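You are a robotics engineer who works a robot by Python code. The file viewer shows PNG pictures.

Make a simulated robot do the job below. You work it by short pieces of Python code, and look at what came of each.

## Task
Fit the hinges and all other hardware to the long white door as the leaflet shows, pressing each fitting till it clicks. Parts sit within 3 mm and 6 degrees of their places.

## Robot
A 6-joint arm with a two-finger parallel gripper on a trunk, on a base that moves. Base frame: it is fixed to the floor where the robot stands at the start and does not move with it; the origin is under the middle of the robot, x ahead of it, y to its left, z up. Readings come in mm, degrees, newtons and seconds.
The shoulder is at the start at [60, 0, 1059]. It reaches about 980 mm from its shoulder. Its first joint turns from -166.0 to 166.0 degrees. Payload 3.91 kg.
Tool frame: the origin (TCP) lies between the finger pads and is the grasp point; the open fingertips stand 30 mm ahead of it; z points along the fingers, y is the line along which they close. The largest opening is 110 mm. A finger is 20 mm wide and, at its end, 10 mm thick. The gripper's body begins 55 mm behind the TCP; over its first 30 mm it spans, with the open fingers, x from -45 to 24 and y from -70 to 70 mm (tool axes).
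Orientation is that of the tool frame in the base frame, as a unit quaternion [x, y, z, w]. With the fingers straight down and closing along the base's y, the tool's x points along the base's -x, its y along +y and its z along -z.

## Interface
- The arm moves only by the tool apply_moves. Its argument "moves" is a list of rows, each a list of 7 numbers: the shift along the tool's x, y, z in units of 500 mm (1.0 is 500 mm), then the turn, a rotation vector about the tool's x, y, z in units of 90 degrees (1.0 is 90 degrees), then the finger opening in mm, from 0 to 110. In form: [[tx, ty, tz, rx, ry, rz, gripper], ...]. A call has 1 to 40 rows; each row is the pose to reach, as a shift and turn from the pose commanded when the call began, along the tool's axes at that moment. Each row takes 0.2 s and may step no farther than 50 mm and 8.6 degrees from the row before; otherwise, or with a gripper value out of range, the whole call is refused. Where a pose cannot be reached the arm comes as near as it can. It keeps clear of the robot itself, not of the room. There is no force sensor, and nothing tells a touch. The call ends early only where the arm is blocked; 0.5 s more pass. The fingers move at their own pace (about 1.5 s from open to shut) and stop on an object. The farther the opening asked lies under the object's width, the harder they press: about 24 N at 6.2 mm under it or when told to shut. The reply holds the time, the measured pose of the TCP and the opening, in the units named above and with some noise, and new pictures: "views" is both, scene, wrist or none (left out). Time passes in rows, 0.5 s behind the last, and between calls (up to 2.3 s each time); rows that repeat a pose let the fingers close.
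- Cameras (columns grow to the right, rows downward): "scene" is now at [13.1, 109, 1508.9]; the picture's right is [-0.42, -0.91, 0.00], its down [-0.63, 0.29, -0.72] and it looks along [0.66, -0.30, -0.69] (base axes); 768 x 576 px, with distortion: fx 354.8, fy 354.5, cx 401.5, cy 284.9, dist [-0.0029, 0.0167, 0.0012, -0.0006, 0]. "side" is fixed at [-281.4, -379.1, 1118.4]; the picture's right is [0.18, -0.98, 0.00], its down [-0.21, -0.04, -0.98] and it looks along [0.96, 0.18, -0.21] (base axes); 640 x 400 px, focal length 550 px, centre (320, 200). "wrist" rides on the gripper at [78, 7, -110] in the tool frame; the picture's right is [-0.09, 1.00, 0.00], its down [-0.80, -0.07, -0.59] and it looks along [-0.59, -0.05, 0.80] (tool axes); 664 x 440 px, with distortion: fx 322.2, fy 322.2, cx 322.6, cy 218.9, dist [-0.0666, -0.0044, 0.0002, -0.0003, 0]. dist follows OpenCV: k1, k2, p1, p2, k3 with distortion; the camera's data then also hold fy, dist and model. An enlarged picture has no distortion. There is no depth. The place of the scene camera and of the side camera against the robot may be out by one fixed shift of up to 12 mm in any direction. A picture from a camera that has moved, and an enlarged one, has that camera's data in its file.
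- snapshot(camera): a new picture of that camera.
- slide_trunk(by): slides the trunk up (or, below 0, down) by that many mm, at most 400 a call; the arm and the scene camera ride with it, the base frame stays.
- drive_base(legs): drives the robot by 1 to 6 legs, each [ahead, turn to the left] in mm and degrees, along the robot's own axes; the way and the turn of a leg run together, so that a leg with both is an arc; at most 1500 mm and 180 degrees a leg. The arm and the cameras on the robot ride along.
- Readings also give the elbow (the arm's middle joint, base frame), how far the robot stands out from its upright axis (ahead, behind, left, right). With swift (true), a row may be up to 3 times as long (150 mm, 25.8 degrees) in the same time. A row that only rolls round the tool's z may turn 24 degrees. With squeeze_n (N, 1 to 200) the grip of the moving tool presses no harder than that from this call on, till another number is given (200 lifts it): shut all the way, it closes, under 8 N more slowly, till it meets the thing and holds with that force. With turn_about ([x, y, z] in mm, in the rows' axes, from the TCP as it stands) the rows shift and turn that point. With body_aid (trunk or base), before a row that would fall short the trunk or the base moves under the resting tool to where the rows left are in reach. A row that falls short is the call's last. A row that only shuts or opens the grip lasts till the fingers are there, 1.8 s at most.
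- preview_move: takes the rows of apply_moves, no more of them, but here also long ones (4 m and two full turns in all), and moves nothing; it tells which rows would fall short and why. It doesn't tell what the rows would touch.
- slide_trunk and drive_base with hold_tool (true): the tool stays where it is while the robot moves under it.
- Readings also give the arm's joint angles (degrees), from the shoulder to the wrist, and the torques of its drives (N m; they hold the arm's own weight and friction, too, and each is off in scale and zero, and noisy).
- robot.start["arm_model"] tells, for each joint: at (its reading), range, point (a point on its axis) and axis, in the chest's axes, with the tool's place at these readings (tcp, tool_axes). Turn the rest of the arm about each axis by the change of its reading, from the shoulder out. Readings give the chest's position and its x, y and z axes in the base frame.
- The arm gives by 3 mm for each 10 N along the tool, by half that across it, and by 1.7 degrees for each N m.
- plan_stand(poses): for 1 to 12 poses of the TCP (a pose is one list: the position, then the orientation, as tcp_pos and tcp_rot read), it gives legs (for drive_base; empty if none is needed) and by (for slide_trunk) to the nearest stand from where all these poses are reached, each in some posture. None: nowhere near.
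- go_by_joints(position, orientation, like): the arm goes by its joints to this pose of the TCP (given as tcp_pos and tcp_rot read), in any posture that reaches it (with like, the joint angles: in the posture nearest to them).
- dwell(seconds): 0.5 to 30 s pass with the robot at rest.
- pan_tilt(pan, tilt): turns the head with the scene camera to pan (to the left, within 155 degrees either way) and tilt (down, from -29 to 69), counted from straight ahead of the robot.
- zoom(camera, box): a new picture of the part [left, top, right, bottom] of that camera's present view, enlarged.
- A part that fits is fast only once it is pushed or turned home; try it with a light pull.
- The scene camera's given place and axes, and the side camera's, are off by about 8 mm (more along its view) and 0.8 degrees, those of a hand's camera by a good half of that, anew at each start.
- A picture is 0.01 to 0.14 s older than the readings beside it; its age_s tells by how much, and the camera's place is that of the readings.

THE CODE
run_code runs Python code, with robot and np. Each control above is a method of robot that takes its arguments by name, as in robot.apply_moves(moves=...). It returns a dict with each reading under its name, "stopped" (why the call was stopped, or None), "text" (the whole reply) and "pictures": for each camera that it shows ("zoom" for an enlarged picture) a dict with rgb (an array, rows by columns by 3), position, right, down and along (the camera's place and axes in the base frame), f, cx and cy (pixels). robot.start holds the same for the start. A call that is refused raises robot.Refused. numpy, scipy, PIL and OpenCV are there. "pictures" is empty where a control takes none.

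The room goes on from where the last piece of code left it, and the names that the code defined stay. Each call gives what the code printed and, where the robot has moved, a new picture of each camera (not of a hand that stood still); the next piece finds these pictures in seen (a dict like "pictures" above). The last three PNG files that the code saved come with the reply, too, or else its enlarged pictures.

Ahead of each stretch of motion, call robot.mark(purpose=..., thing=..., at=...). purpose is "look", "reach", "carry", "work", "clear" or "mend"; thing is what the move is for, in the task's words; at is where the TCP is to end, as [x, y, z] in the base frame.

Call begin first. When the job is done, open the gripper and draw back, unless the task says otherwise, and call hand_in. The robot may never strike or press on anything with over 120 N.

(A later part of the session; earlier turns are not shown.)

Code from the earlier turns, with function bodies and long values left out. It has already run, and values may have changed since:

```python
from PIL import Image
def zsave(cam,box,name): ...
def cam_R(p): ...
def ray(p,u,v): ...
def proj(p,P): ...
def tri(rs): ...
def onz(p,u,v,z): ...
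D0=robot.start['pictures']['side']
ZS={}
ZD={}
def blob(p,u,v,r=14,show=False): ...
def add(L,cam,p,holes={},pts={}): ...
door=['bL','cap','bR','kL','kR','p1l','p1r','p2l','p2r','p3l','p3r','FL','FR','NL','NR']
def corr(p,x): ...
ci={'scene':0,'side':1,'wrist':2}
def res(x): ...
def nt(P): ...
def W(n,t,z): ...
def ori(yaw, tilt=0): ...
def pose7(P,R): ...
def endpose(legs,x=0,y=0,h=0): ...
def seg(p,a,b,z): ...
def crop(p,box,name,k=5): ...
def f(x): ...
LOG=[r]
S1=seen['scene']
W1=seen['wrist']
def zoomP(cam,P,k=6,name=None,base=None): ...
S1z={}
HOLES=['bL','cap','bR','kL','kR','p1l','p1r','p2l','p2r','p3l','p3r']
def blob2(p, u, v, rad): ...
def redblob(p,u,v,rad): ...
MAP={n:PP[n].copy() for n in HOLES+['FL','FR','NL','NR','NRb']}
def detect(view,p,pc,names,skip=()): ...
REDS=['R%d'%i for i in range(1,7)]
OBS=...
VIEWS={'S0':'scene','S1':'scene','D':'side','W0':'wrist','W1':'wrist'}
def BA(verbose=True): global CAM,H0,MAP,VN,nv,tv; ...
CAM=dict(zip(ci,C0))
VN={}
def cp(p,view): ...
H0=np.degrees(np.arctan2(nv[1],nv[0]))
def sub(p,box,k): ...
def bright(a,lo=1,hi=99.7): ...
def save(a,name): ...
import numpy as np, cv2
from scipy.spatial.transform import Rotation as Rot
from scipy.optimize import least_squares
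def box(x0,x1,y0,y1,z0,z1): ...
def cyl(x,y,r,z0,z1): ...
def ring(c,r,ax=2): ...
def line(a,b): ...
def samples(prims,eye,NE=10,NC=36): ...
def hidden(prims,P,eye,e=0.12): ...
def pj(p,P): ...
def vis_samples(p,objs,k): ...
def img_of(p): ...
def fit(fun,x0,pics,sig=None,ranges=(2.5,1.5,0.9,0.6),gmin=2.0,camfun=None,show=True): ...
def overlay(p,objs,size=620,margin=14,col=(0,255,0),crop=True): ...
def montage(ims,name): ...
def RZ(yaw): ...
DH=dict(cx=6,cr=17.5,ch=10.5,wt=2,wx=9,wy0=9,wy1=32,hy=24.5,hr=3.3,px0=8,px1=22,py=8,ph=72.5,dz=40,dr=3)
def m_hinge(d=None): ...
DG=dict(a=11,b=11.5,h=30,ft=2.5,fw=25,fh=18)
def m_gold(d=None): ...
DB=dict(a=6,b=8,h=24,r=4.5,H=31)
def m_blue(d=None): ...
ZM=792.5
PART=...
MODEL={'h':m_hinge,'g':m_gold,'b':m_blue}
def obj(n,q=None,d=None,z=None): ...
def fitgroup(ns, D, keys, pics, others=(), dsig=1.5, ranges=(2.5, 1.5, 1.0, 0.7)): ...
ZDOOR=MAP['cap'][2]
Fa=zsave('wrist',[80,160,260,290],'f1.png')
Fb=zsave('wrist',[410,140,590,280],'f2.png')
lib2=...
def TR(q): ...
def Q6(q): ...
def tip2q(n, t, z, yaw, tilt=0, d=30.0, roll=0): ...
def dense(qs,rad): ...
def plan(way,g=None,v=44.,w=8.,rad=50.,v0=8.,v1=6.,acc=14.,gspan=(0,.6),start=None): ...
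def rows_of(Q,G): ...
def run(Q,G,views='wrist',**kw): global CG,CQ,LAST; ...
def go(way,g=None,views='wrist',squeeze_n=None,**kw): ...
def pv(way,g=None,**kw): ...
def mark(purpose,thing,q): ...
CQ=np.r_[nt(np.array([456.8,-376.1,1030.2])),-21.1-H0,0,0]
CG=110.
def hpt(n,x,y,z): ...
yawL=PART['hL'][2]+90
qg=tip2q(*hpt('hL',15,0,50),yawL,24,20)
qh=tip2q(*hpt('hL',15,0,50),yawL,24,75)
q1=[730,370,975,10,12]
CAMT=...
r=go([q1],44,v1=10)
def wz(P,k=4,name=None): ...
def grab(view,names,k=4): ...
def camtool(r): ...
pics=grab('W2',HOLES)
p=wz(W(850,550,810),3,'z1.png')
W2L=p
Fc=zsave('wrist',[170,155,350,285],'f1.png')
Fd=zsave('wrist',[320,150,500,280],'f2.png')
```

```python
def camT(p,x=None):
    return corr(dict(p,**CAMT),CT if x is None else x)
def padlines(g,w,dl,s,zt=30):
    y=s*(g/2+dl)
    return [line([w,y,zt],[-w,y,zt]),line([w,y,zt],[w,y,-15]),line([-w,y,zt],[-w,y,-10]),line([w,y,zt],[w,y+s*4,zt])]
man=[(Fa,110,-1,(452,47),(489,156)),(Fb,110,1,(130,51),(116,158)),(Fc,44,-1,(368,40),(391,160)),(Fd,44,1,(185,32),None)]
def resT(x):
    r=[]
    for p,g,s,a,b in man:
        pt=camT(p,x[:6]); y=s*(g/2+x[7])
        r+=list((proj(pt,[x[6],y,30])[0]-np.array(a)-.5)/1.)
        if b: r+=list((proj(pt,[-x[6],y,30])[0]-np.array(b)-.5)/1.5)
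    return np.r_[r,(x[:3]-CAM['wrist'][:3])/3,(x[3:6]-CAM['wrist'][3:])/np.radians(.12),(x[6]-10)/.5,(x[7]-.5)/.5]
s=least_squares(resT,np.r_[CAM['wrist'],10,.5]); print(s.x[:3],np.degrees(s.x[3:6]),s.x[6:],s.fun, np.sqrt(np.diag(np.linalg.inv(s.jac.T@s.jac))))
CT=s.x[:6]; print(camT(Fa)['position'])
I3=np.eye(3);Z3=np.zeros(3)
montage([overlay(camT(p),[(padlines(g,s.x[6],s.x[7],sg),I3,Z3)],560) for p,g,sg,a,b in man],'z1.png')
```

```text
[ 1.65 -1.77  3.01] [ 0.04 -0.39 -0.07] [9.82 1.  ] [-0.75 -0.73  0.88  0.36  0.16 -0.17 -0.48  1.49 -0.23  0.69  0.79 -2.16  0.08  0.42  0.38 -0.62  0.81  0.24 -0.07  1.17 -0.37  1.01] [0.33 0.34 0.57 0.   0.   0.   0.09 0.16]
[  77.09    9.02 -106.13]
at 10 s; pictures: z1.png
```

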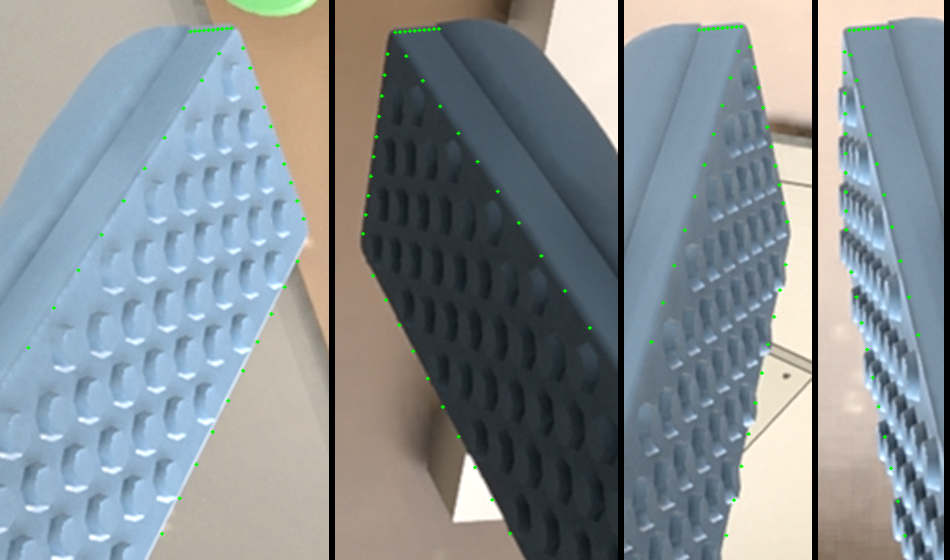

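```python
import inspect
src=r'''
def BA(verbose=True):
    global CAM,VN,MAP,ZDOOR,ZM
    names=sorted({o[2] for o in OBS}); vs=sorted({o[0] for o in OBS}); ni={n:i for i,n in enumerate(names)}; vi={v:i for i,v in enumerate(vs)}
    nV=len(vs); dn=[n for n in door if n in ni]
    pos=np.array([o[1]['position'] for o in OBS],float); RR=np.array([cam_R(o[1]) for o in OBS]); ff=np.array([o[1]['f'] for o in OBS]); cc=np.array([[o[1]['cx'],o[1]['cy']] for o in OBS])
    uv=np.array([o[3:5] for o in OBS],float); sg=np.array([o[5] for o in OBS]); oi=np.array([ni[o[2]] for o in OBS]); ov=np.array([vi[o[0]] for o in OBS]); oc=np.array([ci[VIEWS[o[0]]] for o in OBS])
    vsig=np.array([[.6]*3+[np.radians(.12)]*3 if VIEWS[v]=='wrist' else ([3]*3+[np.radians(.12)]*3 if VIEWS[v]=='scene' else [.01]*3+[1e-5]*3) for v in vs])
    def res(x):
        C=x[:18].reshape(3,6); V=x[18:18+6*nV].reshape(-1,6); zd=x[18+6*nV]; P=x[19+6*nV:].reshape(-1,3)
        X=C[oc]+V[ov]
        c=np.einsum('nij,nj->ni',RR,P[oi]-pos)-X[:,:3]; c=Rot.from_rotvec(X[:,3:]).inv().apply(c)
        e=((c[:,:2]/c[:,2:]*ff[:,None]+cc-uv)/sg[:,None]).ravel()
        g=lambda n:P[ni[n]]
        r=[e,[(g(n)[2]-zd)/.05 for n in dn],[(g(n)[2]-g('R1')[2])/.1 for n in REDS[1:]],(g('NR')-g('NRb'))[:2]/.1,(g('FL')+g('NR')-g('FR')-g('NL'))[:2]/.1,
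           [(np.linalg.norm(g('FL')-g('NR'))-np.linalg.norm(g('FR')-g('NL')))/.1],(V/vsig).ravel()]
        for i,(a,b) in enumerate([(7,.6),(7,.6)]): r+=[C[i,:3]/a,C[i,3:]/np.radians(b)]
        r+=[(C[2,:3]-CT[:3])/.5,(C[2,3:]-CT[3:])/np.radians(.15)]
        return np.concatenate([np.ravel(a) for a in r])
    x0=np.r_[np.ravel([CAM[c] for c in ci]),np.ravel([VN.get(v,np.zeros(6)) for v in vs]),MAP['cap'][2],np.ravel([MAP[n] for n in names])]
    sol=least_squares(res,x0,x_scale='jac',loss='soft_l1',f_scale=2.5)
    x=sol.x; CAM=dict(zip(ci,x[:18].reshape(3,6))); VN=dict(zip(vs,x[18:18+6*nV].reshape(-1,6)))
    for n,P in zip(names,x[19+6*nV:].reshape(-1,3)): MAP[n]=P
    ZDOOR=x[18+6*nV]; ZM=ZDOOR-18.2
    sd=np.sqrt(np.diag(np.linalg.inv(sol.jac.T@sol.jac)))
    if verbose:
        print('cost',round(sol.cost,1),'n',len(OBS),'door z',round(x[18+6*nV],2),'+-',round(sd[18+6*nV],2))
        for c in ci: print(c,CAM[c][:3],np.degrees(CAM[c][3:]))
        print('bad',[(o[0],o[2],np.round(sol.fun[2*i:2*i+2],1).tolist()) for i,o in enumerate(OBS) if np.abs(sol.fun[2*i:2*i+2]).max()>2.5])
    return sol
'''
exec(src); s=BA()
for v in VN: print(v,VN[v][:3],np.degrees(VN[v][3:]))
for n in HOLES+REDS: print(n,nt(MAP[n]))
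def doorobj():
    a=nt(MAP['NR']);b=nt(MAP['FL']); return ([box(a[0],b[0],a[1],b[1],ZM,ZDOOR)],RZ(0),np.zeros(3))
def getL():
    l=[cp(S1z['L'],'S1'),cp(ZS['L'],'S0'),cp(ZD['L'],'D')]
    for p in l: p['occ']=[doorobj()]
    return l
def getR(): return [cp(S1z['R'],'S1'),cp(ZS['R'],'S0'),cp(ZD['R'],'D')]
DH.update(cx=6,cr=17.25,px0=8,px1=21.5,py=7.8)
sh=nt(MAP['p1l']+MAP['p1r'])/2-[737.93,497.31,810.92]; print(sh)
for n in PART: PART[n][0]+=sh[0];PART[n][1]+=sh[1]
ims=fitgroup(['hL'],DH,[],getL(),['g1','g2'])
ims=fitgroup(['g1','g2','g3'],DG,[],getL(),['hL','b1'])
pw=cp(W2L,'W2'); 
DB.update(a=6,b=7.8)
ims=fitgroup(['b1'],DB,['a','b','h'],getL()+[pw],['g1'],ranges=(1.5,1,.7))
montage(ims+[overlay(pw,[obj('g1'),obj('g2')])],'z1.png')
```

```text
cost 11.8 n 89 door z 806.76 +- 0.83
scene [-10.83   0.76   0.33] [-0.57 -0.63 -0.71]
side [2.91 2.77 7.49] [-0.11  0.04  0.06]
wrist [ 1.6  -1.74  3.01] [ 0.04 -0.42 -0.13]
bad []
D [0. 0. 0.] [-0.  0.  0.]
S0 [-0.88  0.49  0.12] [-0.01 -0.02 -0.02]
S1 [-0.83 -0.35 -0.06] [-0.01 -0.01 -0.  ]
W0 [ 0.16  0.27 -0.4 ] [-0.01  0.   -0.01]
W1 [-0.23 -0.34  0.39] [ 0.02  0.02 -0.06]
W2 [-0.01  0.1   0.  ] [-0.02 -0.04  0.03]
bL [551.39 559.97 806.76]
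cap [551.44 279.83 806.75]
bR [551.46  -0.45 806.76]
kL [636.54 399.9  806.76]
kR [636.55 159.68 806.75]
p1l [738.13 524.48 806.75]
p1r [738.12 475.42 806.76]
p2l [738.12 304.3  806.76]
p2r [738.13 255.22 806.75]
p3l [738.28  84.04 806.76]
p3r [738.15  34.94 806.76]
R1 [551.47 -95.49 807.76]
R2 [ 551.58 -139.62  807.79]
R3 [ 551.63 -183.85  807.75]
R4 [ 551.62 -228.06  807.76]
R5 [ 551.62 -272.21  807.77]
R6 [ 551.62 -316.35  807.77]
[ 0.19  2.64 -4.17]
  fit n 969 median err mm 0.31
hL [996.83 569.47 -75.31] [0.49 0.36 0.19]
{'cx': 6, 'cr': 17.25, 'ch': 10.04, 'wt': 2, 'wx': 9.15, 'wy0': 9, 'wy1': 31.67, 'hy': 24.5, 'hr': 3.3, 'px0': 8, 'px1': 21.5, 'py': 7.8, 'ph': 71.89, 'dz': 39.0, 'dr': 3} [ 0.21 -0.05  0.26 -0.4  -0.49 -0.22]
  fit n 1341 median err mm 0.13
g1 [850.51 555.    85.56] [0.39 0.33 0.41]
g2 [922.28 553.36  36.84] [0.45 0.35 0.38]
g3 [1038.91  487.7  -149.43] [0.51 0.37 0.52]
{'a': 10.25, 'b': 11.23, 'h': 29.54, 'ft': 2.8, 'fw': 24.81, 'fh': 17.51} [-0.53 -0.1  -0.01 -0.1   0.22  1.17]
  fit n 561 median err mm 0.19
b1 [786.82 550.94  -3.34] [0.28 0.26 1.21]
{'a': 5.68, 'b': 7.6, 'h': 23.46, 'r': 4.45, 'H': 30.05} [-0.42  0.04  0.18 -0.08 -0.13  0.77 -0.19  0.  ]
at 10 s; pictures: none, as the robot has not moved
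```

```python
def montage(ims,name):
    h=max(i.shape[0] for i in ims); im=np.hstack([np.pad(i,((0,h-i.shape[0]),(0,6),(0,0))) for i in ims])
    if im.shape[1]>1700: k=1700/im.shape[1]; im=cv2.resize(im,None,fx=k,fy=k,interpolation=cv2.INTER_AREA)
    Image.fromarray(np.ascontiguousarray(im)).save(name)
yawL=PART['hL'][2]+90
qg=tip2q(*hpt('hL',15,0,50),yawL,24,20); qh=tip2q(*hpt('hL',15,0,50),yawL,24,68)
mark('reach','hinge',qg)
r=go([qh+[-25,-10,30,0,0,0],qh],44,v0=12)
print(camtool(r))
VIEWS['W3']='wrist'
pw=cp(wz(W(*hpt('hL',8,0,35)),3),'wrist'); W3h=pw
def fingers(g,q=None):
    P,R=TR(CQ if q is None else q); h=g/2
    return ([box(-10.3,10.3,h,h+10.5,0,30.3),box(-10.3,10.3,-h-10.5,-h,0,30.3),box(-10.5,10.5,h,h+15.5,-55,3),box(-10.5,10.5,-h-15.5,-h,-55,3),box(-25,25,-62,62,-85,-53)],R,P)
pw['occ']=[fingers(44),obj('g2')]
fun=lambda x:[obj('hL',x[:3],None,x[3])]
x,sd=fit(fun,PART['hL']+[ZM],[pw],[3,3,3,1]); print(x,sd,x-(PART['hL']+[ZM]))
montage([overlay(pw,fun(x),800)],'z1.png')
```

```text
t 12.5 rows 10 cmd [973.88 547.95 900.68  14.69  24.     0.  ] err [-1.04  1.06  2.12] [-0.03  0.07  0.19] grip 44.0 J [-31.2, 64.2, 0.0, 48.6, -9.7, 44.5, 22.3] tq [0.19, -30.28, -0.75, -9.08, 0.07, -0.14, 0.01] chestz 1059.4 
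(array([  76.55,    7.33, -112.15]), array([-0.03, -0.01, -0.15]))
  fit n 388 median err mm 0.17
[997.31 567.74 -75.62 790.89] [0.21 0.07 0.13 0.27] [ 0.48 -1.73 -0.31  2.33]
at 13 s; pictures: scene, wrist, side, z1.png
```

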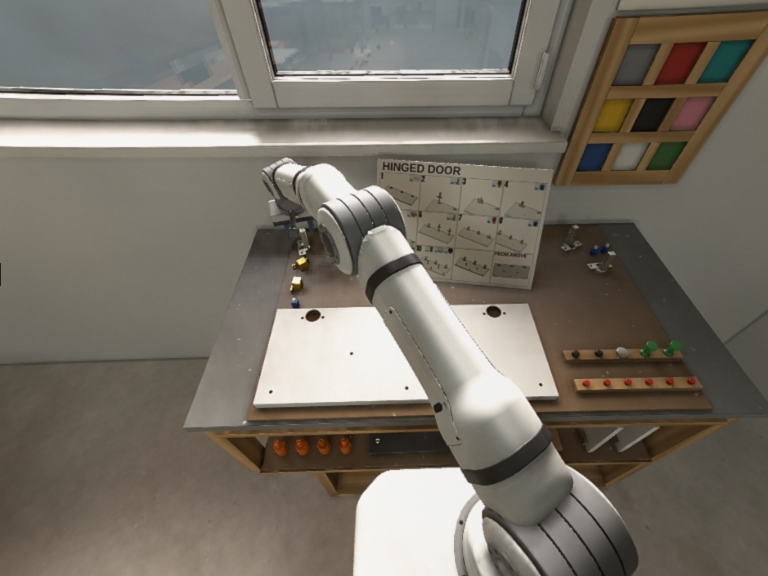

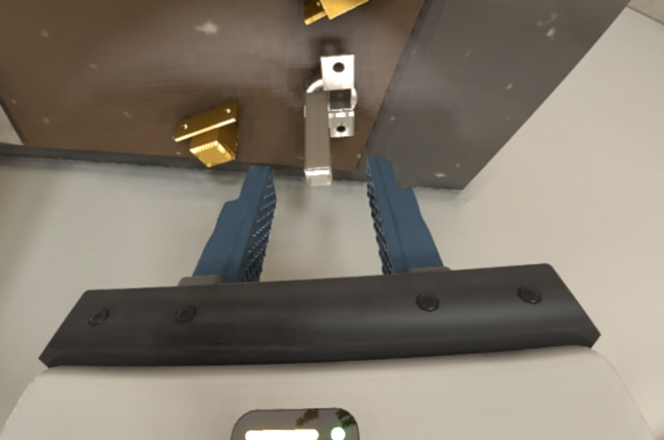

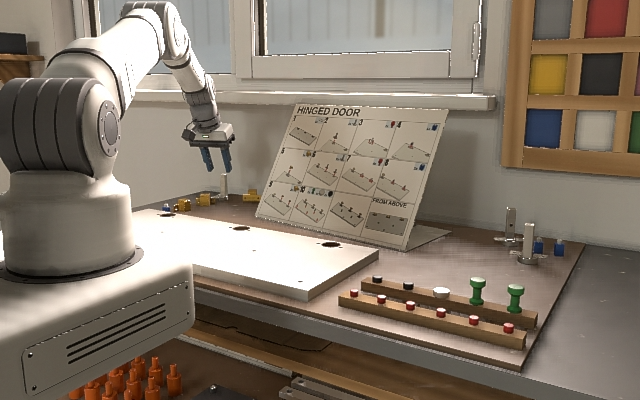

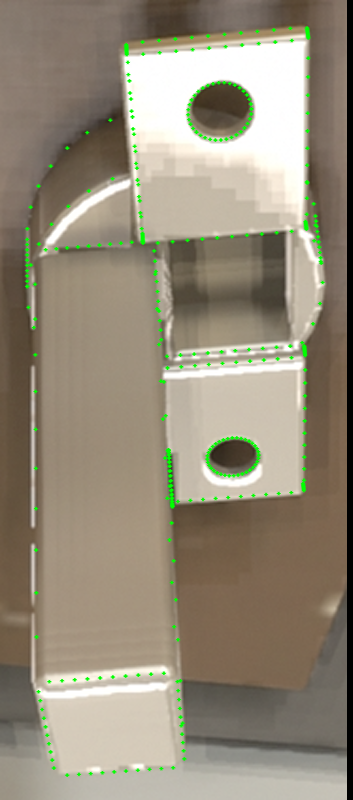

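```python
def camC(p,q=None):
    P,R=TR(CQ if q is None else q); t=camT(p); return dict(t,position=P+R@t['position'],right=R@t['right'],down=R@t['down'],along=R@t['along'])
def wzoom(P,k=3):
    b=camC(W1); u,v=proj(b,P)[0]; bw,bh=664/k,440/k; u=min(max(u,bw/2),664-bw/2); v=min(max(v,bh/2),440-bh/2)
    return camC(robot.zoom(camera='wrist',box=[int(round(u-bw/2)),int(round(v-bh/2)),int(round(u+bw/2)),int(round(v+bh/2))])['pictures']['zoom'])
def szoom(P,k=6): return cp(zoomP('scene',P,k,base=cp(S1,'S1')),'S1')
def dzoom(P,k=6): return cp(zoomP('side',P,k,base=cp(D0,'D')),'D')
pw=wzoom(W(*hpt('hL',8,0,35)),3); pw['occ']=[fingers(44),obj('g2')]
x,sd=fit(fun,PART['hL']+[ZM],[pw],[3,3,3,3]); print(x,sd,x-(PART['hL']+[ZM])); xL=x
pd=dzoom(W(*hpt('hL',8,0,70))); ps=szoom(W(*hpt('hL',8,0,70)))
print(ps['position']-cp(S1,'S1')['position'],ps['along']-cp(S1,'S1')['along'])
def pads(g,q=None):
    P,R=TR(CQ if q is None else q); h=g/2+1
    return ([box(-9.85,9.85,h,h+4,-45,30),box(-9.85,9.85,-h-4,-h,-45,30)],R,P)
montage([overlay(pd,[pads(44),fun(x)[0]],800),overlay(ps,[pads(44),fun(x)[0]],800)],'z1.png')
```

```text
fit n 384 median err mm 0.19
[997.08 567.64 -75.8  788.57] [0.24 0.07 0.13 0.29] [ 0.25 -1.84 -0.49  0.02]
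[ 0.1  0.1 -0. ] [-0. -0. -0.]
at 13 s; pictures: z1.png
```

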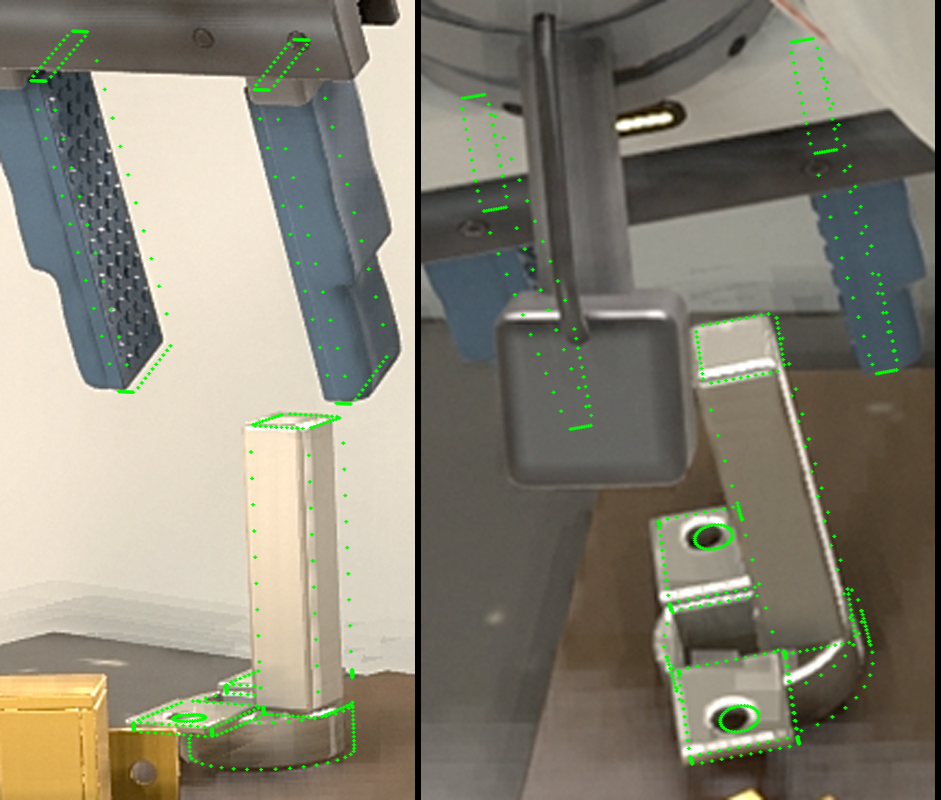

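```python
PART['hL']=list(xL[:3]); DH.update(px1=21)
yawL=PART['hL'][2]+90
qg=tip2q(*hpt('hL',14.5,0,50),yawL,24,20)
Q,G=plan([qg],30,v=25,v1=3)
Q=np.vstack([Q,Q[-1:],Q[-1:]]);G=np.r_[G,30,0]
r=run(Q,G)
def inhand(n,q,pose=None,z=None):
    _,R,t=obj(n,pose,None,z); P,Rt=TR(q); return Rt.T@R,Rt.T@(t-P)
HR,Ht=inhand('hL',qg)
def held(model,HR,Ht,x,q=None,c=np.zeros(3)):
    # x: shift (3) and turn (3, deg) in tool axes about tool point c
    P,R=TR(CQ if q is None else q); dR=Rot.from_rotvec(np.radians(x[3:6])).as_matrix()
    return (model,R@dR@HR,P+R@(dR@(Ht-c)+c+x[:3]))
pw=wzoom(W(*hpt('hL',8,0,22)),2.5); pw['occ']=[fingers(r['gripper_width'])]
fun=lambda x:[held(m_hinge(),HR,Ht,x,c=np.array([0,0,15.]))]
x,sd=fit(fun,np.zeros(6),[pw],[1,.5,1,1,1,1]); print(x,sd)
montage([overlay(pw,fun(x),800,60)],'z1.png')
```

```text
t 14.4 rows 6 cmd [992.75 551.58 856.83  14.2   24.     0.  ] err [-0.76  1.18  0.97] [0.36 0.05 0.05] grip 13.7 J [-30.7, 72.0, 0.0, 39.6, -8.9, 45.6, 21.8] tq [-0.54, -31.06, -0.83, -9.18, -0.07, -0.33, 0.08] chestz 1059.3 
  fit n 286 median err mm 0.2
[ 0.16  0.03 -1.16 -0.39  0.41 -0.57] [0.15 0.11 0.28 0.16 0.18 0.14]
at 14 s; pictures: scene, wrist, side, z1.png
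```

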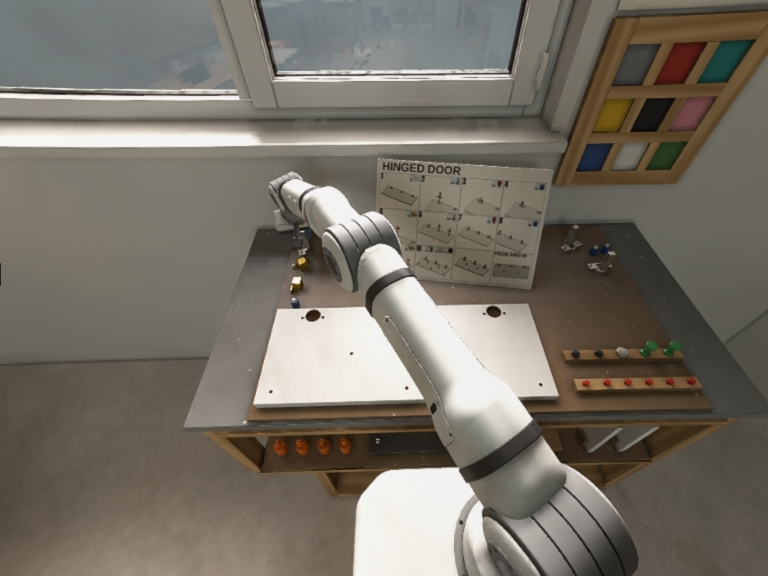

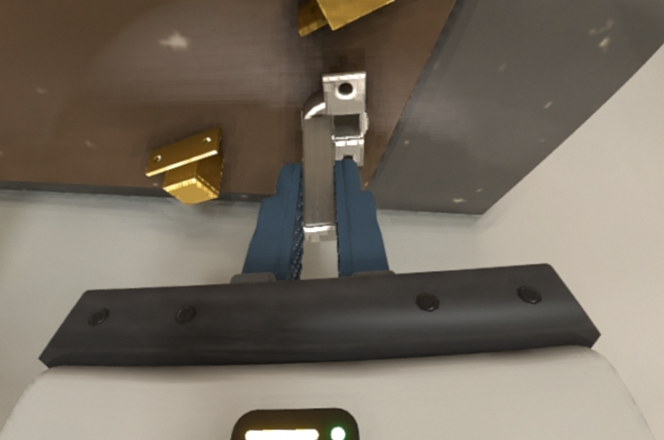

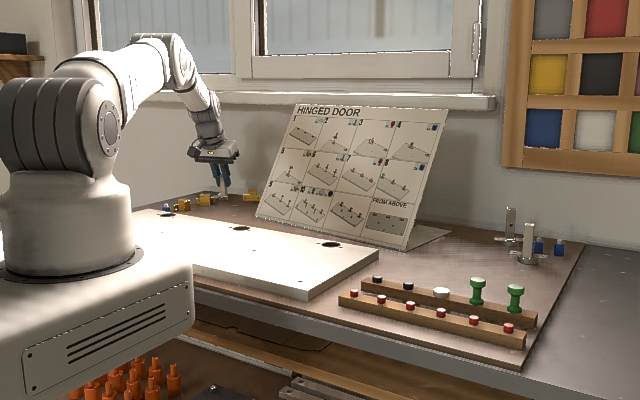

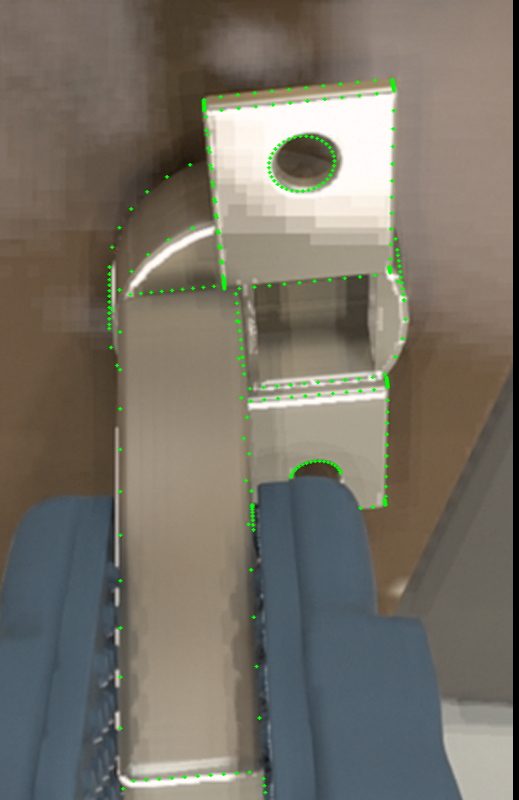

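```python
DH=dict(cx=6,cr=17.25,ch=10.2,wt=2,wx0=-9.3,wx1=8.7,wy0=9,wy1=31.7,hy=24.5,hr=3.5,px0=7.5,px1=21.5,py=7.9,ph=72,dz=39,dr=3,kx0=-6.5,kx1=6.5,ky=8.2)
def m_hinge(d=None):
    d=d or DH; z=d['ch']+d['wt']; c=d['ch']
    return [cyl(d['cx'],0,d['cr'],0,c),box(d['wx0'],d['wx1'],d['wy0'],d['wy1'],c,z),box(d['wx0'],d['wx1'],-d['wy1'],-d['wy0'],c,z),
            ring([0,d['hy'],z],d['hr']),ring([0,-d['hy'],z],d['hr']),box(d['px0'],d['px1'],-d['py'],d['py'],c,d['ph']),ring([d['px0']-.3,0,d['dz']],d['dr'],0),
            line([d['kx0'],-d['ky'],c],[d['kx0'],d['ky'],c]),line([d['kx1'],-d['ky'],c],[d['kx1'],d['ky'],c])]
MODEL['h']=m_hinge
pa=wzoom(W(*hpt('hL',5,0,10)),4.5); pa['occ']=[fingers(13.7)]
save(bright(pa['rgb']),'z2.png')
ph=camC(W3h,LOG[-2]['cq']); ph['occ']=[fingers(44,LOG[-2]['cq']),obj('g2')]
pR=[dict(p,occ=[obj('b2'),obj('b3')]) for p in getR()]
keys=['cx','cr','ch','wt','wx0','wx1','wy0','wy1','hr','px0','px1','py','ph','dz','kx0','kx1']
def fun(x):
    d=dict(DH); d.update(zip(keys,x[10:])); return [obj('hL',x[:3],d,x[9]),obj('hR1',x[3:6],d),obj('hR2',x[6:9],d)]
pl=[pa,pw,ph]+pR; k0=10+len(keys)
def cf(x,i):
    s=x[k0+3*i:][:3]; return dict(pl[i],position=pl[i]['position']+s)
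x0=np.r_[PART['hL'],PART['hR1'],PART['hR2'],ZM,[DH[k] for k in keys],np.zeros(3*len(pl))]
pl[1]['w']=1
x,sd=fit(fun,x0,pl,[2,2,2]*3+[1]+[.5]*len(keys)+[.01]*6+[1]*3+[.5]*9,ranges=(1.5,1,.7,.5),camfun=cf)
print(x[:10]); print({k:(round(v,2),round(s,2)) for k,v,s in zip(keys,x[10:].tolist(),sd[10:].tolist())}); print(x[k0:])
montage([overlay(cf(x,0),fun(x)[:1],800),overlay(cf(x,2),fun(x)[:1],800)],'z1.png')
```

```text
fit n 3229 median err mm 0.17
[ 996.02  567.8   -75.65  981.45 -217.95   24.89  900.74 -267.87 -175.46  789.63]
{'cx': (6.0, 0.07), 'cr': (17.24, 0.05), 'ch': (10.34, 0.12), 'wt': (1.49, 0.07), 'wx0': (-8.94, 0.06), 'wx1': (9.76, 0.06), 'wy0': (9.28, 0.05), 'wy1': (31.62, 0.06), 'hr': (3.34, 0.04), 'px0': (7.9, 0.07), 'px1': (21.67, 0.1), 'py': (7.62, 0.06), 'ph': (71.91, 0.13), 'dz': (39.11, 0.17), 'kx0': (-6.81, 0.11), 'kx1': (6.4, 0.09)}
[ 0.   -0.    0.   -0.    0.   -0.   -0.57  0.34  0.16  0.1   0.18 -0.08  0.05  0.33 -0.13 -0.13 -0.33 -0.4 ]
at 14 s; pictures: z2.png, z1.png
```

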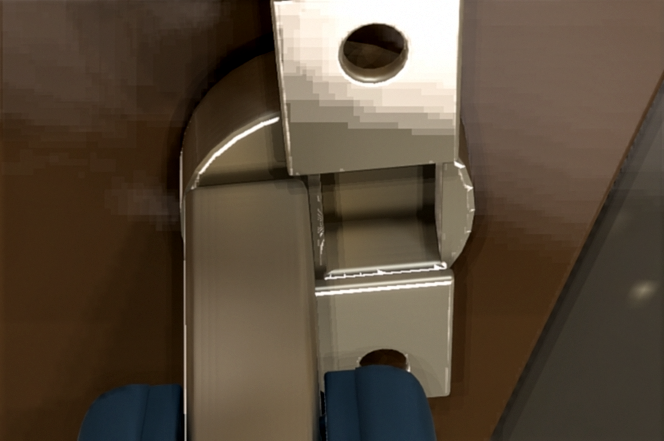

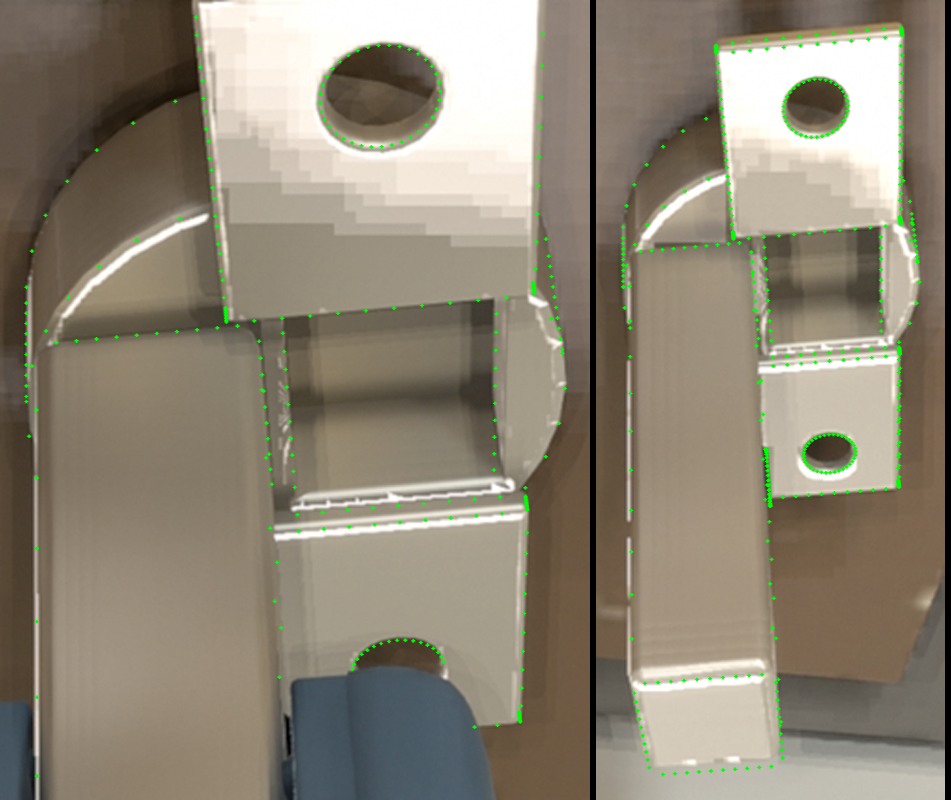

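```python
DH.update(cx=6,cr=17.3,ch=10.3,wt=1.8,wx0=-9,wx1=9.6,wy0=9.2,wy1=31.7,hr=3.4,px0=7.9,px1=21.8,py=7.7,ph=72,kx0=-6.7,kx1=6.5)
PART['hR1']=list(x[3:6]);PART['hR2']=list(x[6:9])
HR,Ht=inhand('hL',CQ,x[:3],x[9]); print(Ht)
def q_for(HR,Ht,pos,yaw,near):
    # TCP pose that puts the held part upright at pos (n,t,z) with the given yaw
    R=RZ(yaw)@HR.T; P=W(*pos)-R@Ht
    s=least_squares(lambda a:Rot.from_matrix(TR([0,0,0,*a])[1].T@R).as_rotvec(),np.array(near,float))
    return np.r_[nt(P),s.x]
SITE={j:nt(MAP['p%dl'%j]+MAP['p%dr'%j])/2 for j in(1,2,3)}; print(SITE)
qp=q_for(HR,Ht,SITE[1]+[0,-1,12],0,[90,24,0]); print(qp)
up=CQ+[-5,0,62,0,0,0]; mid=qp+[0,0,45,0,0,0]
pv([up,mid,qp],0)
mark('carry','hinge',qp-[0,0,22,0,0,0])
r=go([up,mid,qp],0,rad=40,v1=4)
pw=wzoom(W(*SITE[1])+[0,0,12],2.6); pw['occ']=[fingers(13.7)]
def m_cup(): return [ring([6,0,0],18.6),ring([0,24.5,0],3.9),ring([0,-24.5,0],3.9),line([27.8,-60,0],[27.8,60,0])]
def site(s): return (m_cup(),RZ(s[3] if len(s)>3 else 0),W(*s[:3]))
montage([overlay(pw,[held(m_hinge(),HR,Ht,np.zeros(6)),site(SITE[1]+[0,-1,0])],900,crop=False)],'z1.png')
```

```text
[20.81 14.92 64.3 ]
{1: array([738.12, 499.95, 806.75]), 2: array([738.12, 279.76, 806.76]), 3: array([738.21,  59.49, 806.76])}
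[753.03 491.76 885.96  89.85  24.    -0.  ]
14 rows: every row is in reach
t 17.7 rows 14 cmd [753.03 491.76 885.96  89.85  24.    -0.  ] err [-0.61  0.54 -0.16] [ 0.27 -0.01 -0.09] grip 13.7 J [-28.3, 40.6, 0.0, 100.5, 40.5, 33.5, -94.4] tq [0.39, -24.39, -1.56, -7.46, 0.23, 0.27, 0.05] chestz 1059.4
at 18 s; pictures: scene, wrist, side, z1.png
```

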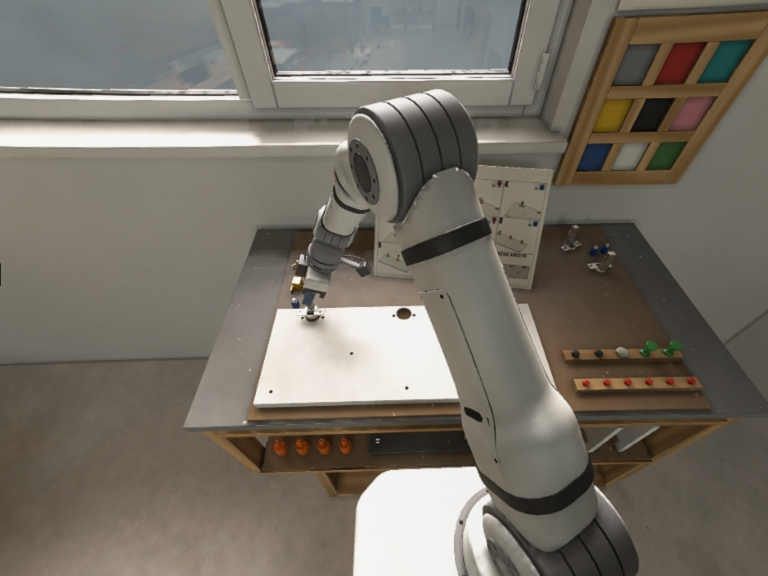

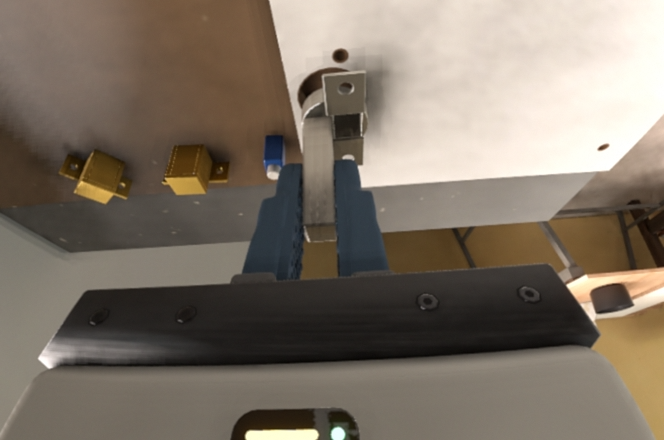

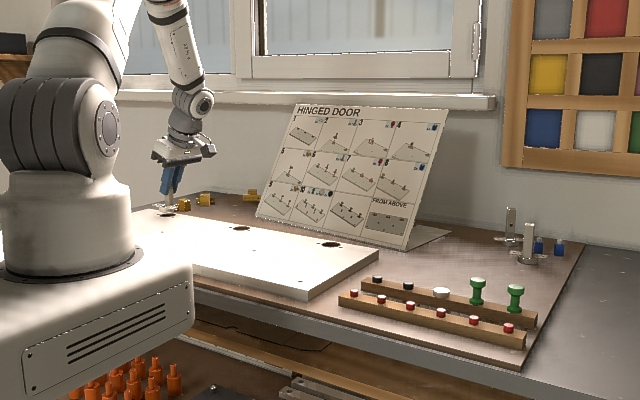

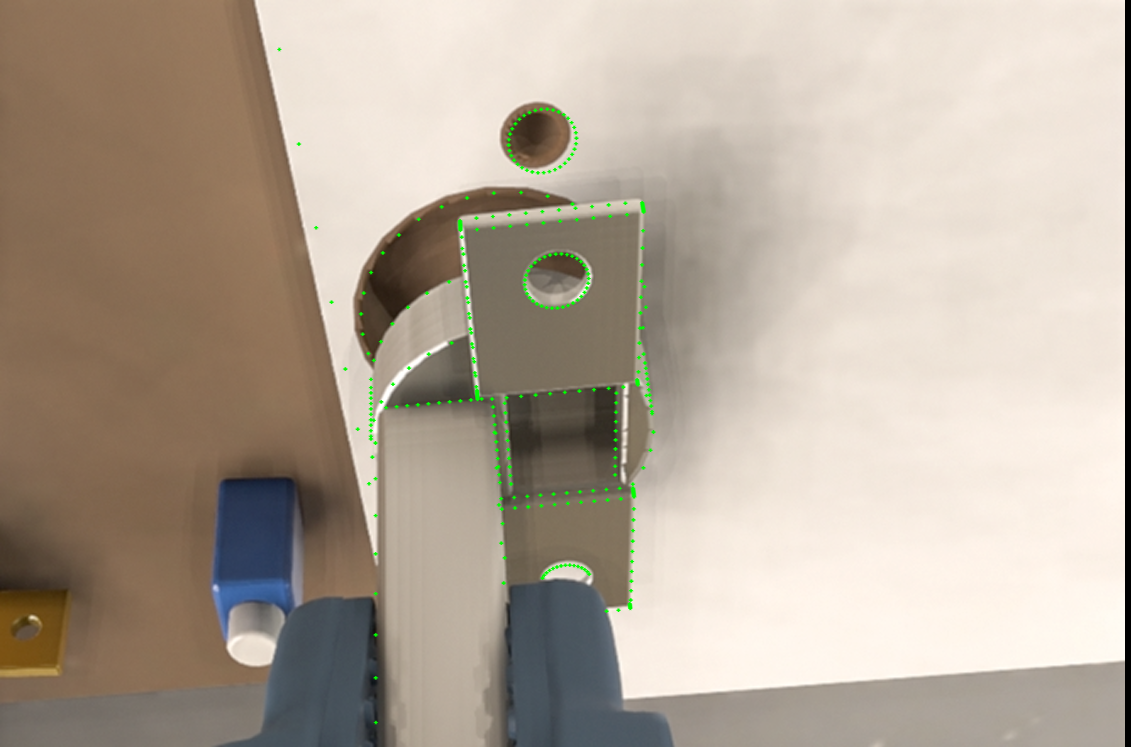

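```python
def m_cup(): return [ring([6,0,0],18.6),ring([0,24.5,0],3.9),ring([0,-24.5,0],3.9),line([28.5,-60,0],[28.5,60,0])]
def relfit(model,HR,Ht,tfun,t0,Pc,occ=(),hs=(1,.5,1,1.5,1.5,1.5),ts=(2,2,1,.3),kw=2.6,use='wsd',c=(0,0,20.),ranges=(2,1.3,.8,.5),name='z1.png',size=640,wP=None):
    g=LAST['gripper_width']; oc=[fingers(g)]+list(occ); pl=[]
    if 'w' in use: pl.append(wzoom(Pc if wP is None else wP,kw))
    if 's' in use: pl.append(szoom(Pc))
    if 'd' in use: pl.append(dzoom(Pc))
    pl=[dict(p,occ=oc) for p in pl]; c=np.array(c); nT=len(t0)
    fun=lambda x:[held(model,HR,Ht,x[:6],c=c)]+tfun(x[6:6+nT])
    def cf(x,i):
        if use[i]=='w': return pl[i]
        return dict(pl[i],position=pl[i]['position']+W(*(x[6+nT:][3*i:3*i+3])))
    sh0=np.tile(SH,len(pl))
    x,sd=fit(fun,np.r_[np.zeros(6),t0,sh0],pl,list(hs)+list(ts)+[1.5]*3*len(pl),ranges=ranges,camfun=cf)
    _,R,t=fun(x)[0]; P,Rt=TR(CQ); HR2,Ht2=Rt.T@R,Rt.T@(t-P)
    print('in-hand change',x[:6],'sd',sd[:6]); print('target',x[6:6+nT],'change',x[6:6+nT]-t0,'sd',sd[6:6+nT],'cam shifts',x[6+nT:])
    print('part at',nt(t),'rot',nt(np.degrees(Rot.from_matrix(R@RZ(0).T).as_rotvec())))
    montage([overlay(cf(x,i),fun(x),size) for i in range(len(pl))],name)
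    return HR2,Ht2,x[6:6+nT]
SH=np.array([0,-1.,0])
HR2,Ht2,s1=relfit(m_hinge(),HR,Ht,lambda s:[site(s)],np.r_[SITE[1]+[.6,-1.5,0],0],W(*SITE[1])+[0,0,18],occ=[obj('b1')])
```

```text
fit n 1195 median err mm 0.15
in-hand change [-0.01  0.03  0.67  0.12  0.1  -0.19] sd [0.11 0.16 0.35 0.23 0.15 0.14]
target [738.96 498.19 806.72  -0.03] change [ 0.23 -0.26 -0.04 -0.03] sd [0.08 0.23 0.31 0.17] cam shifts [ 0.   -1.   -0.    0.17 -1.56  0.13  0.77 -1.95  0.07]
part at [738.26 499.11 818.1 ] rot [-0.1  -0.19  0.13]
at 18 s; pictures: z1.png
```

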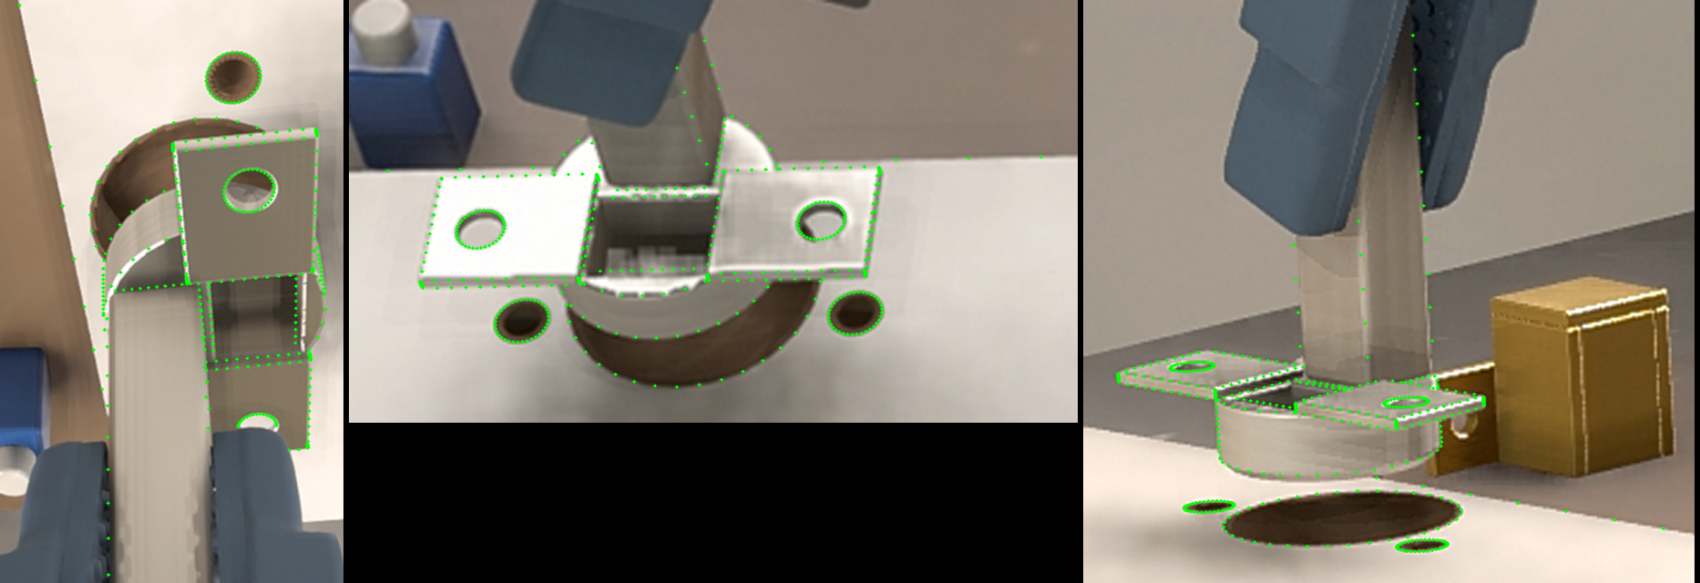

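```python
AM=robot.start['arm_model']
def fk(j):
    pts=[np.array(p,float) for p in AM['point']];ax=[np.array(a,float) for a in AM['axis']]; R=np.eye(3);t=np.zeros(3);O=[];A=[]
    for i in range(7):
        o=R@pts[i]+t;a=R@ax[i];O.append(o);A.append(a)
        if np.linalg.norm(a)>0:
            Ri=Rot.from_rotvec(a/np.linalg.norm(a)*np.radians(j[i]-AM['at'][i])).as_matrix(); R=Ri@R; t=Ri@(t-o)+o
    return R@np.array(AM['tcp'])+t,R@np.array(AM['tool_axes']).T,O,A
def force(r,r0):
    # upward force on the tool from the change of shoulder and elbow torques
    P,R,O,A=fk(r['joint angles']); out=[]
    for i in(1,3):
        lev=np.cross(A[i],P-O[i])[2]/1000; out.append(-(r['joint torques'][i]-r0['joint torques'][i])/lev)
    return np.round(out,1)
HR,Ht=HR2,Ht2
def press_q(q,d):
    th=np.radians(q[4]); y=np.radians(q[3]); h=d*(.15*np.sin(th)*np.cos(th))/(.3*np.cos(th)**2+.15*np.sin(th)**2)
    return q+[h*np.cos(y),h*np.sin(y),-d,0,0,0]
r0=LAST
qs=q_for(HR,Ht,s1[:3]-[0,0,DH['ch']],0,CQ[3:]); print(qs)
mark('work','hinge',qs)
Q1,G1=plan([qs+[0,0,14,0,0,0],qs],0,v=5,v0=4,v1=3,rad=2)
Q2=np.array([press_q(qs,d) for d in(1.5,3,3)])
r=run(np.vstack([Q1,Q2]),np.zeros(len(Q1)+3)); print('force',force(r,r0))
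def look(Pc,kw=3,name='z1.png',size=600,objs=None):
    pl=[wzoom(Pc,kw),szoom(Pc),dzoom(Pc)]; ims=[]
    for p in pl:
        uv,z=pj(p,Pc[None]); u,v=uv[0]; h=int(min(42*p['f']/z[0],p['rgb'].shape[0]/2)); H,Wd=p['rgb'].shape[:2]
        x0=int(np.clip(u-h,0,Wd-2*h));y0=int(np.clip(v-h,0,H-2*h)); q=sub(p,(x0,y0,x0+2*h,y0+2*h),1)
        ims.append(overlay(q,objs,size,crop=False) if objs else cv2.resize((np.clip(q['rgb']/np.percentile(q['rgb'],99.5),0,1)**.8*255).astype(np.uint8),(size,size),interpolation=cv2.INTER_CUBIC))
    montage(ims,name); return pl
def seatfit(model,pos,yaw,ref,occ=(),use='wsd',Pc=None,kw=2.6,name='z1.png',refs=None):
    # pose of a placed part, against reference features fixed on the door (commanded frame of 'ref')
    Pc=W(*pos)+[0,0,10] if Pc is None else Pc; oc=[fingers(LAST['gripper_width'])]+list(occ); pl=[]
    for u in use: pl.append(dict({'w':lambda:wzoom(Pc,kw),'s':lambda:szoom(Pc),'d':lambda:dzoom(Pc)}[u](),occ=oc))
    fun=lambda x:[(model,Rot.from_rotvec(W(*np.radians(x[3:6]))).as_matrix()@RZ(yaw),W(*(pos+x[:3])))]+ref
    cf=lambda x,i:dict(pl[i],position=pl[i]['position']+W(*x[6+3*i:9+3*i]))
    sh={'w':[0,0,0],'s':SS,'d':SD}; sg={'w':[3]*3,'s':[.15]*3,'d':[.15]*3}
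    x,sd=fit(fun,np.r_[np.zeros(6),np.ravel([sh[u] for u in use])],pl,[.5,.5,2,1,1,1]+list(np.ravel([sg[u] for u in use])),ranges=(2.5,1.5,.8,.5),camfun=cf)
    print('part off',x[:3],'rot',x[3:6],'sd',sd[:3],'cam shifts',x[6:])
    montage([overlay(cf(x,i),fun(x),600) for i in range(len(pl))],name); return x
SS=[0.17,-1.56,0.13];SD=[0.77,-1.95,0.07]
pl=look(W(*s1[:3])+[0,0,10],name='z2.png')
x=seatfit(m_hinge(),s1[:3]-[0,0,DH['ch']],0,[([line([28.5,-60,0],[28.5,60,0])],RZ(0),W(*s1[:3]))],occ=[doorobj(),obj('b1')])
```

```text
[753.93 490.69 864.21  89.64  24.1   -0.21]
t 19.3 rows 8 cmd [753.94 491.3  861.21  89.64  24.1   -0.21] err [-1.15 -1.31  4.69] [0.03 0.   0.18] grip 13.7 J [-28.2, 43.0, 0.0, 100.2, 42.6, 32.0, -96.9] tq [-1.0, -20.72, -1.3, -5.26, -0.01, -0.13, 0.03] chestz 1059.9 
force [6.2 7.5]
  fit n 866 median err mm 0.17
part off [ 0.23 -0.16  0.03] rot [-0.01 -0.25 -0.3 ] sd [0.16 0.16 0.16] cam shifts [ 0.27 -1.    3.27  0.13 -1.54  0.11  0.78 -1.95  0.09]
at 19 s; pictures: scene, wrist, side, z2.png, z1.png
```

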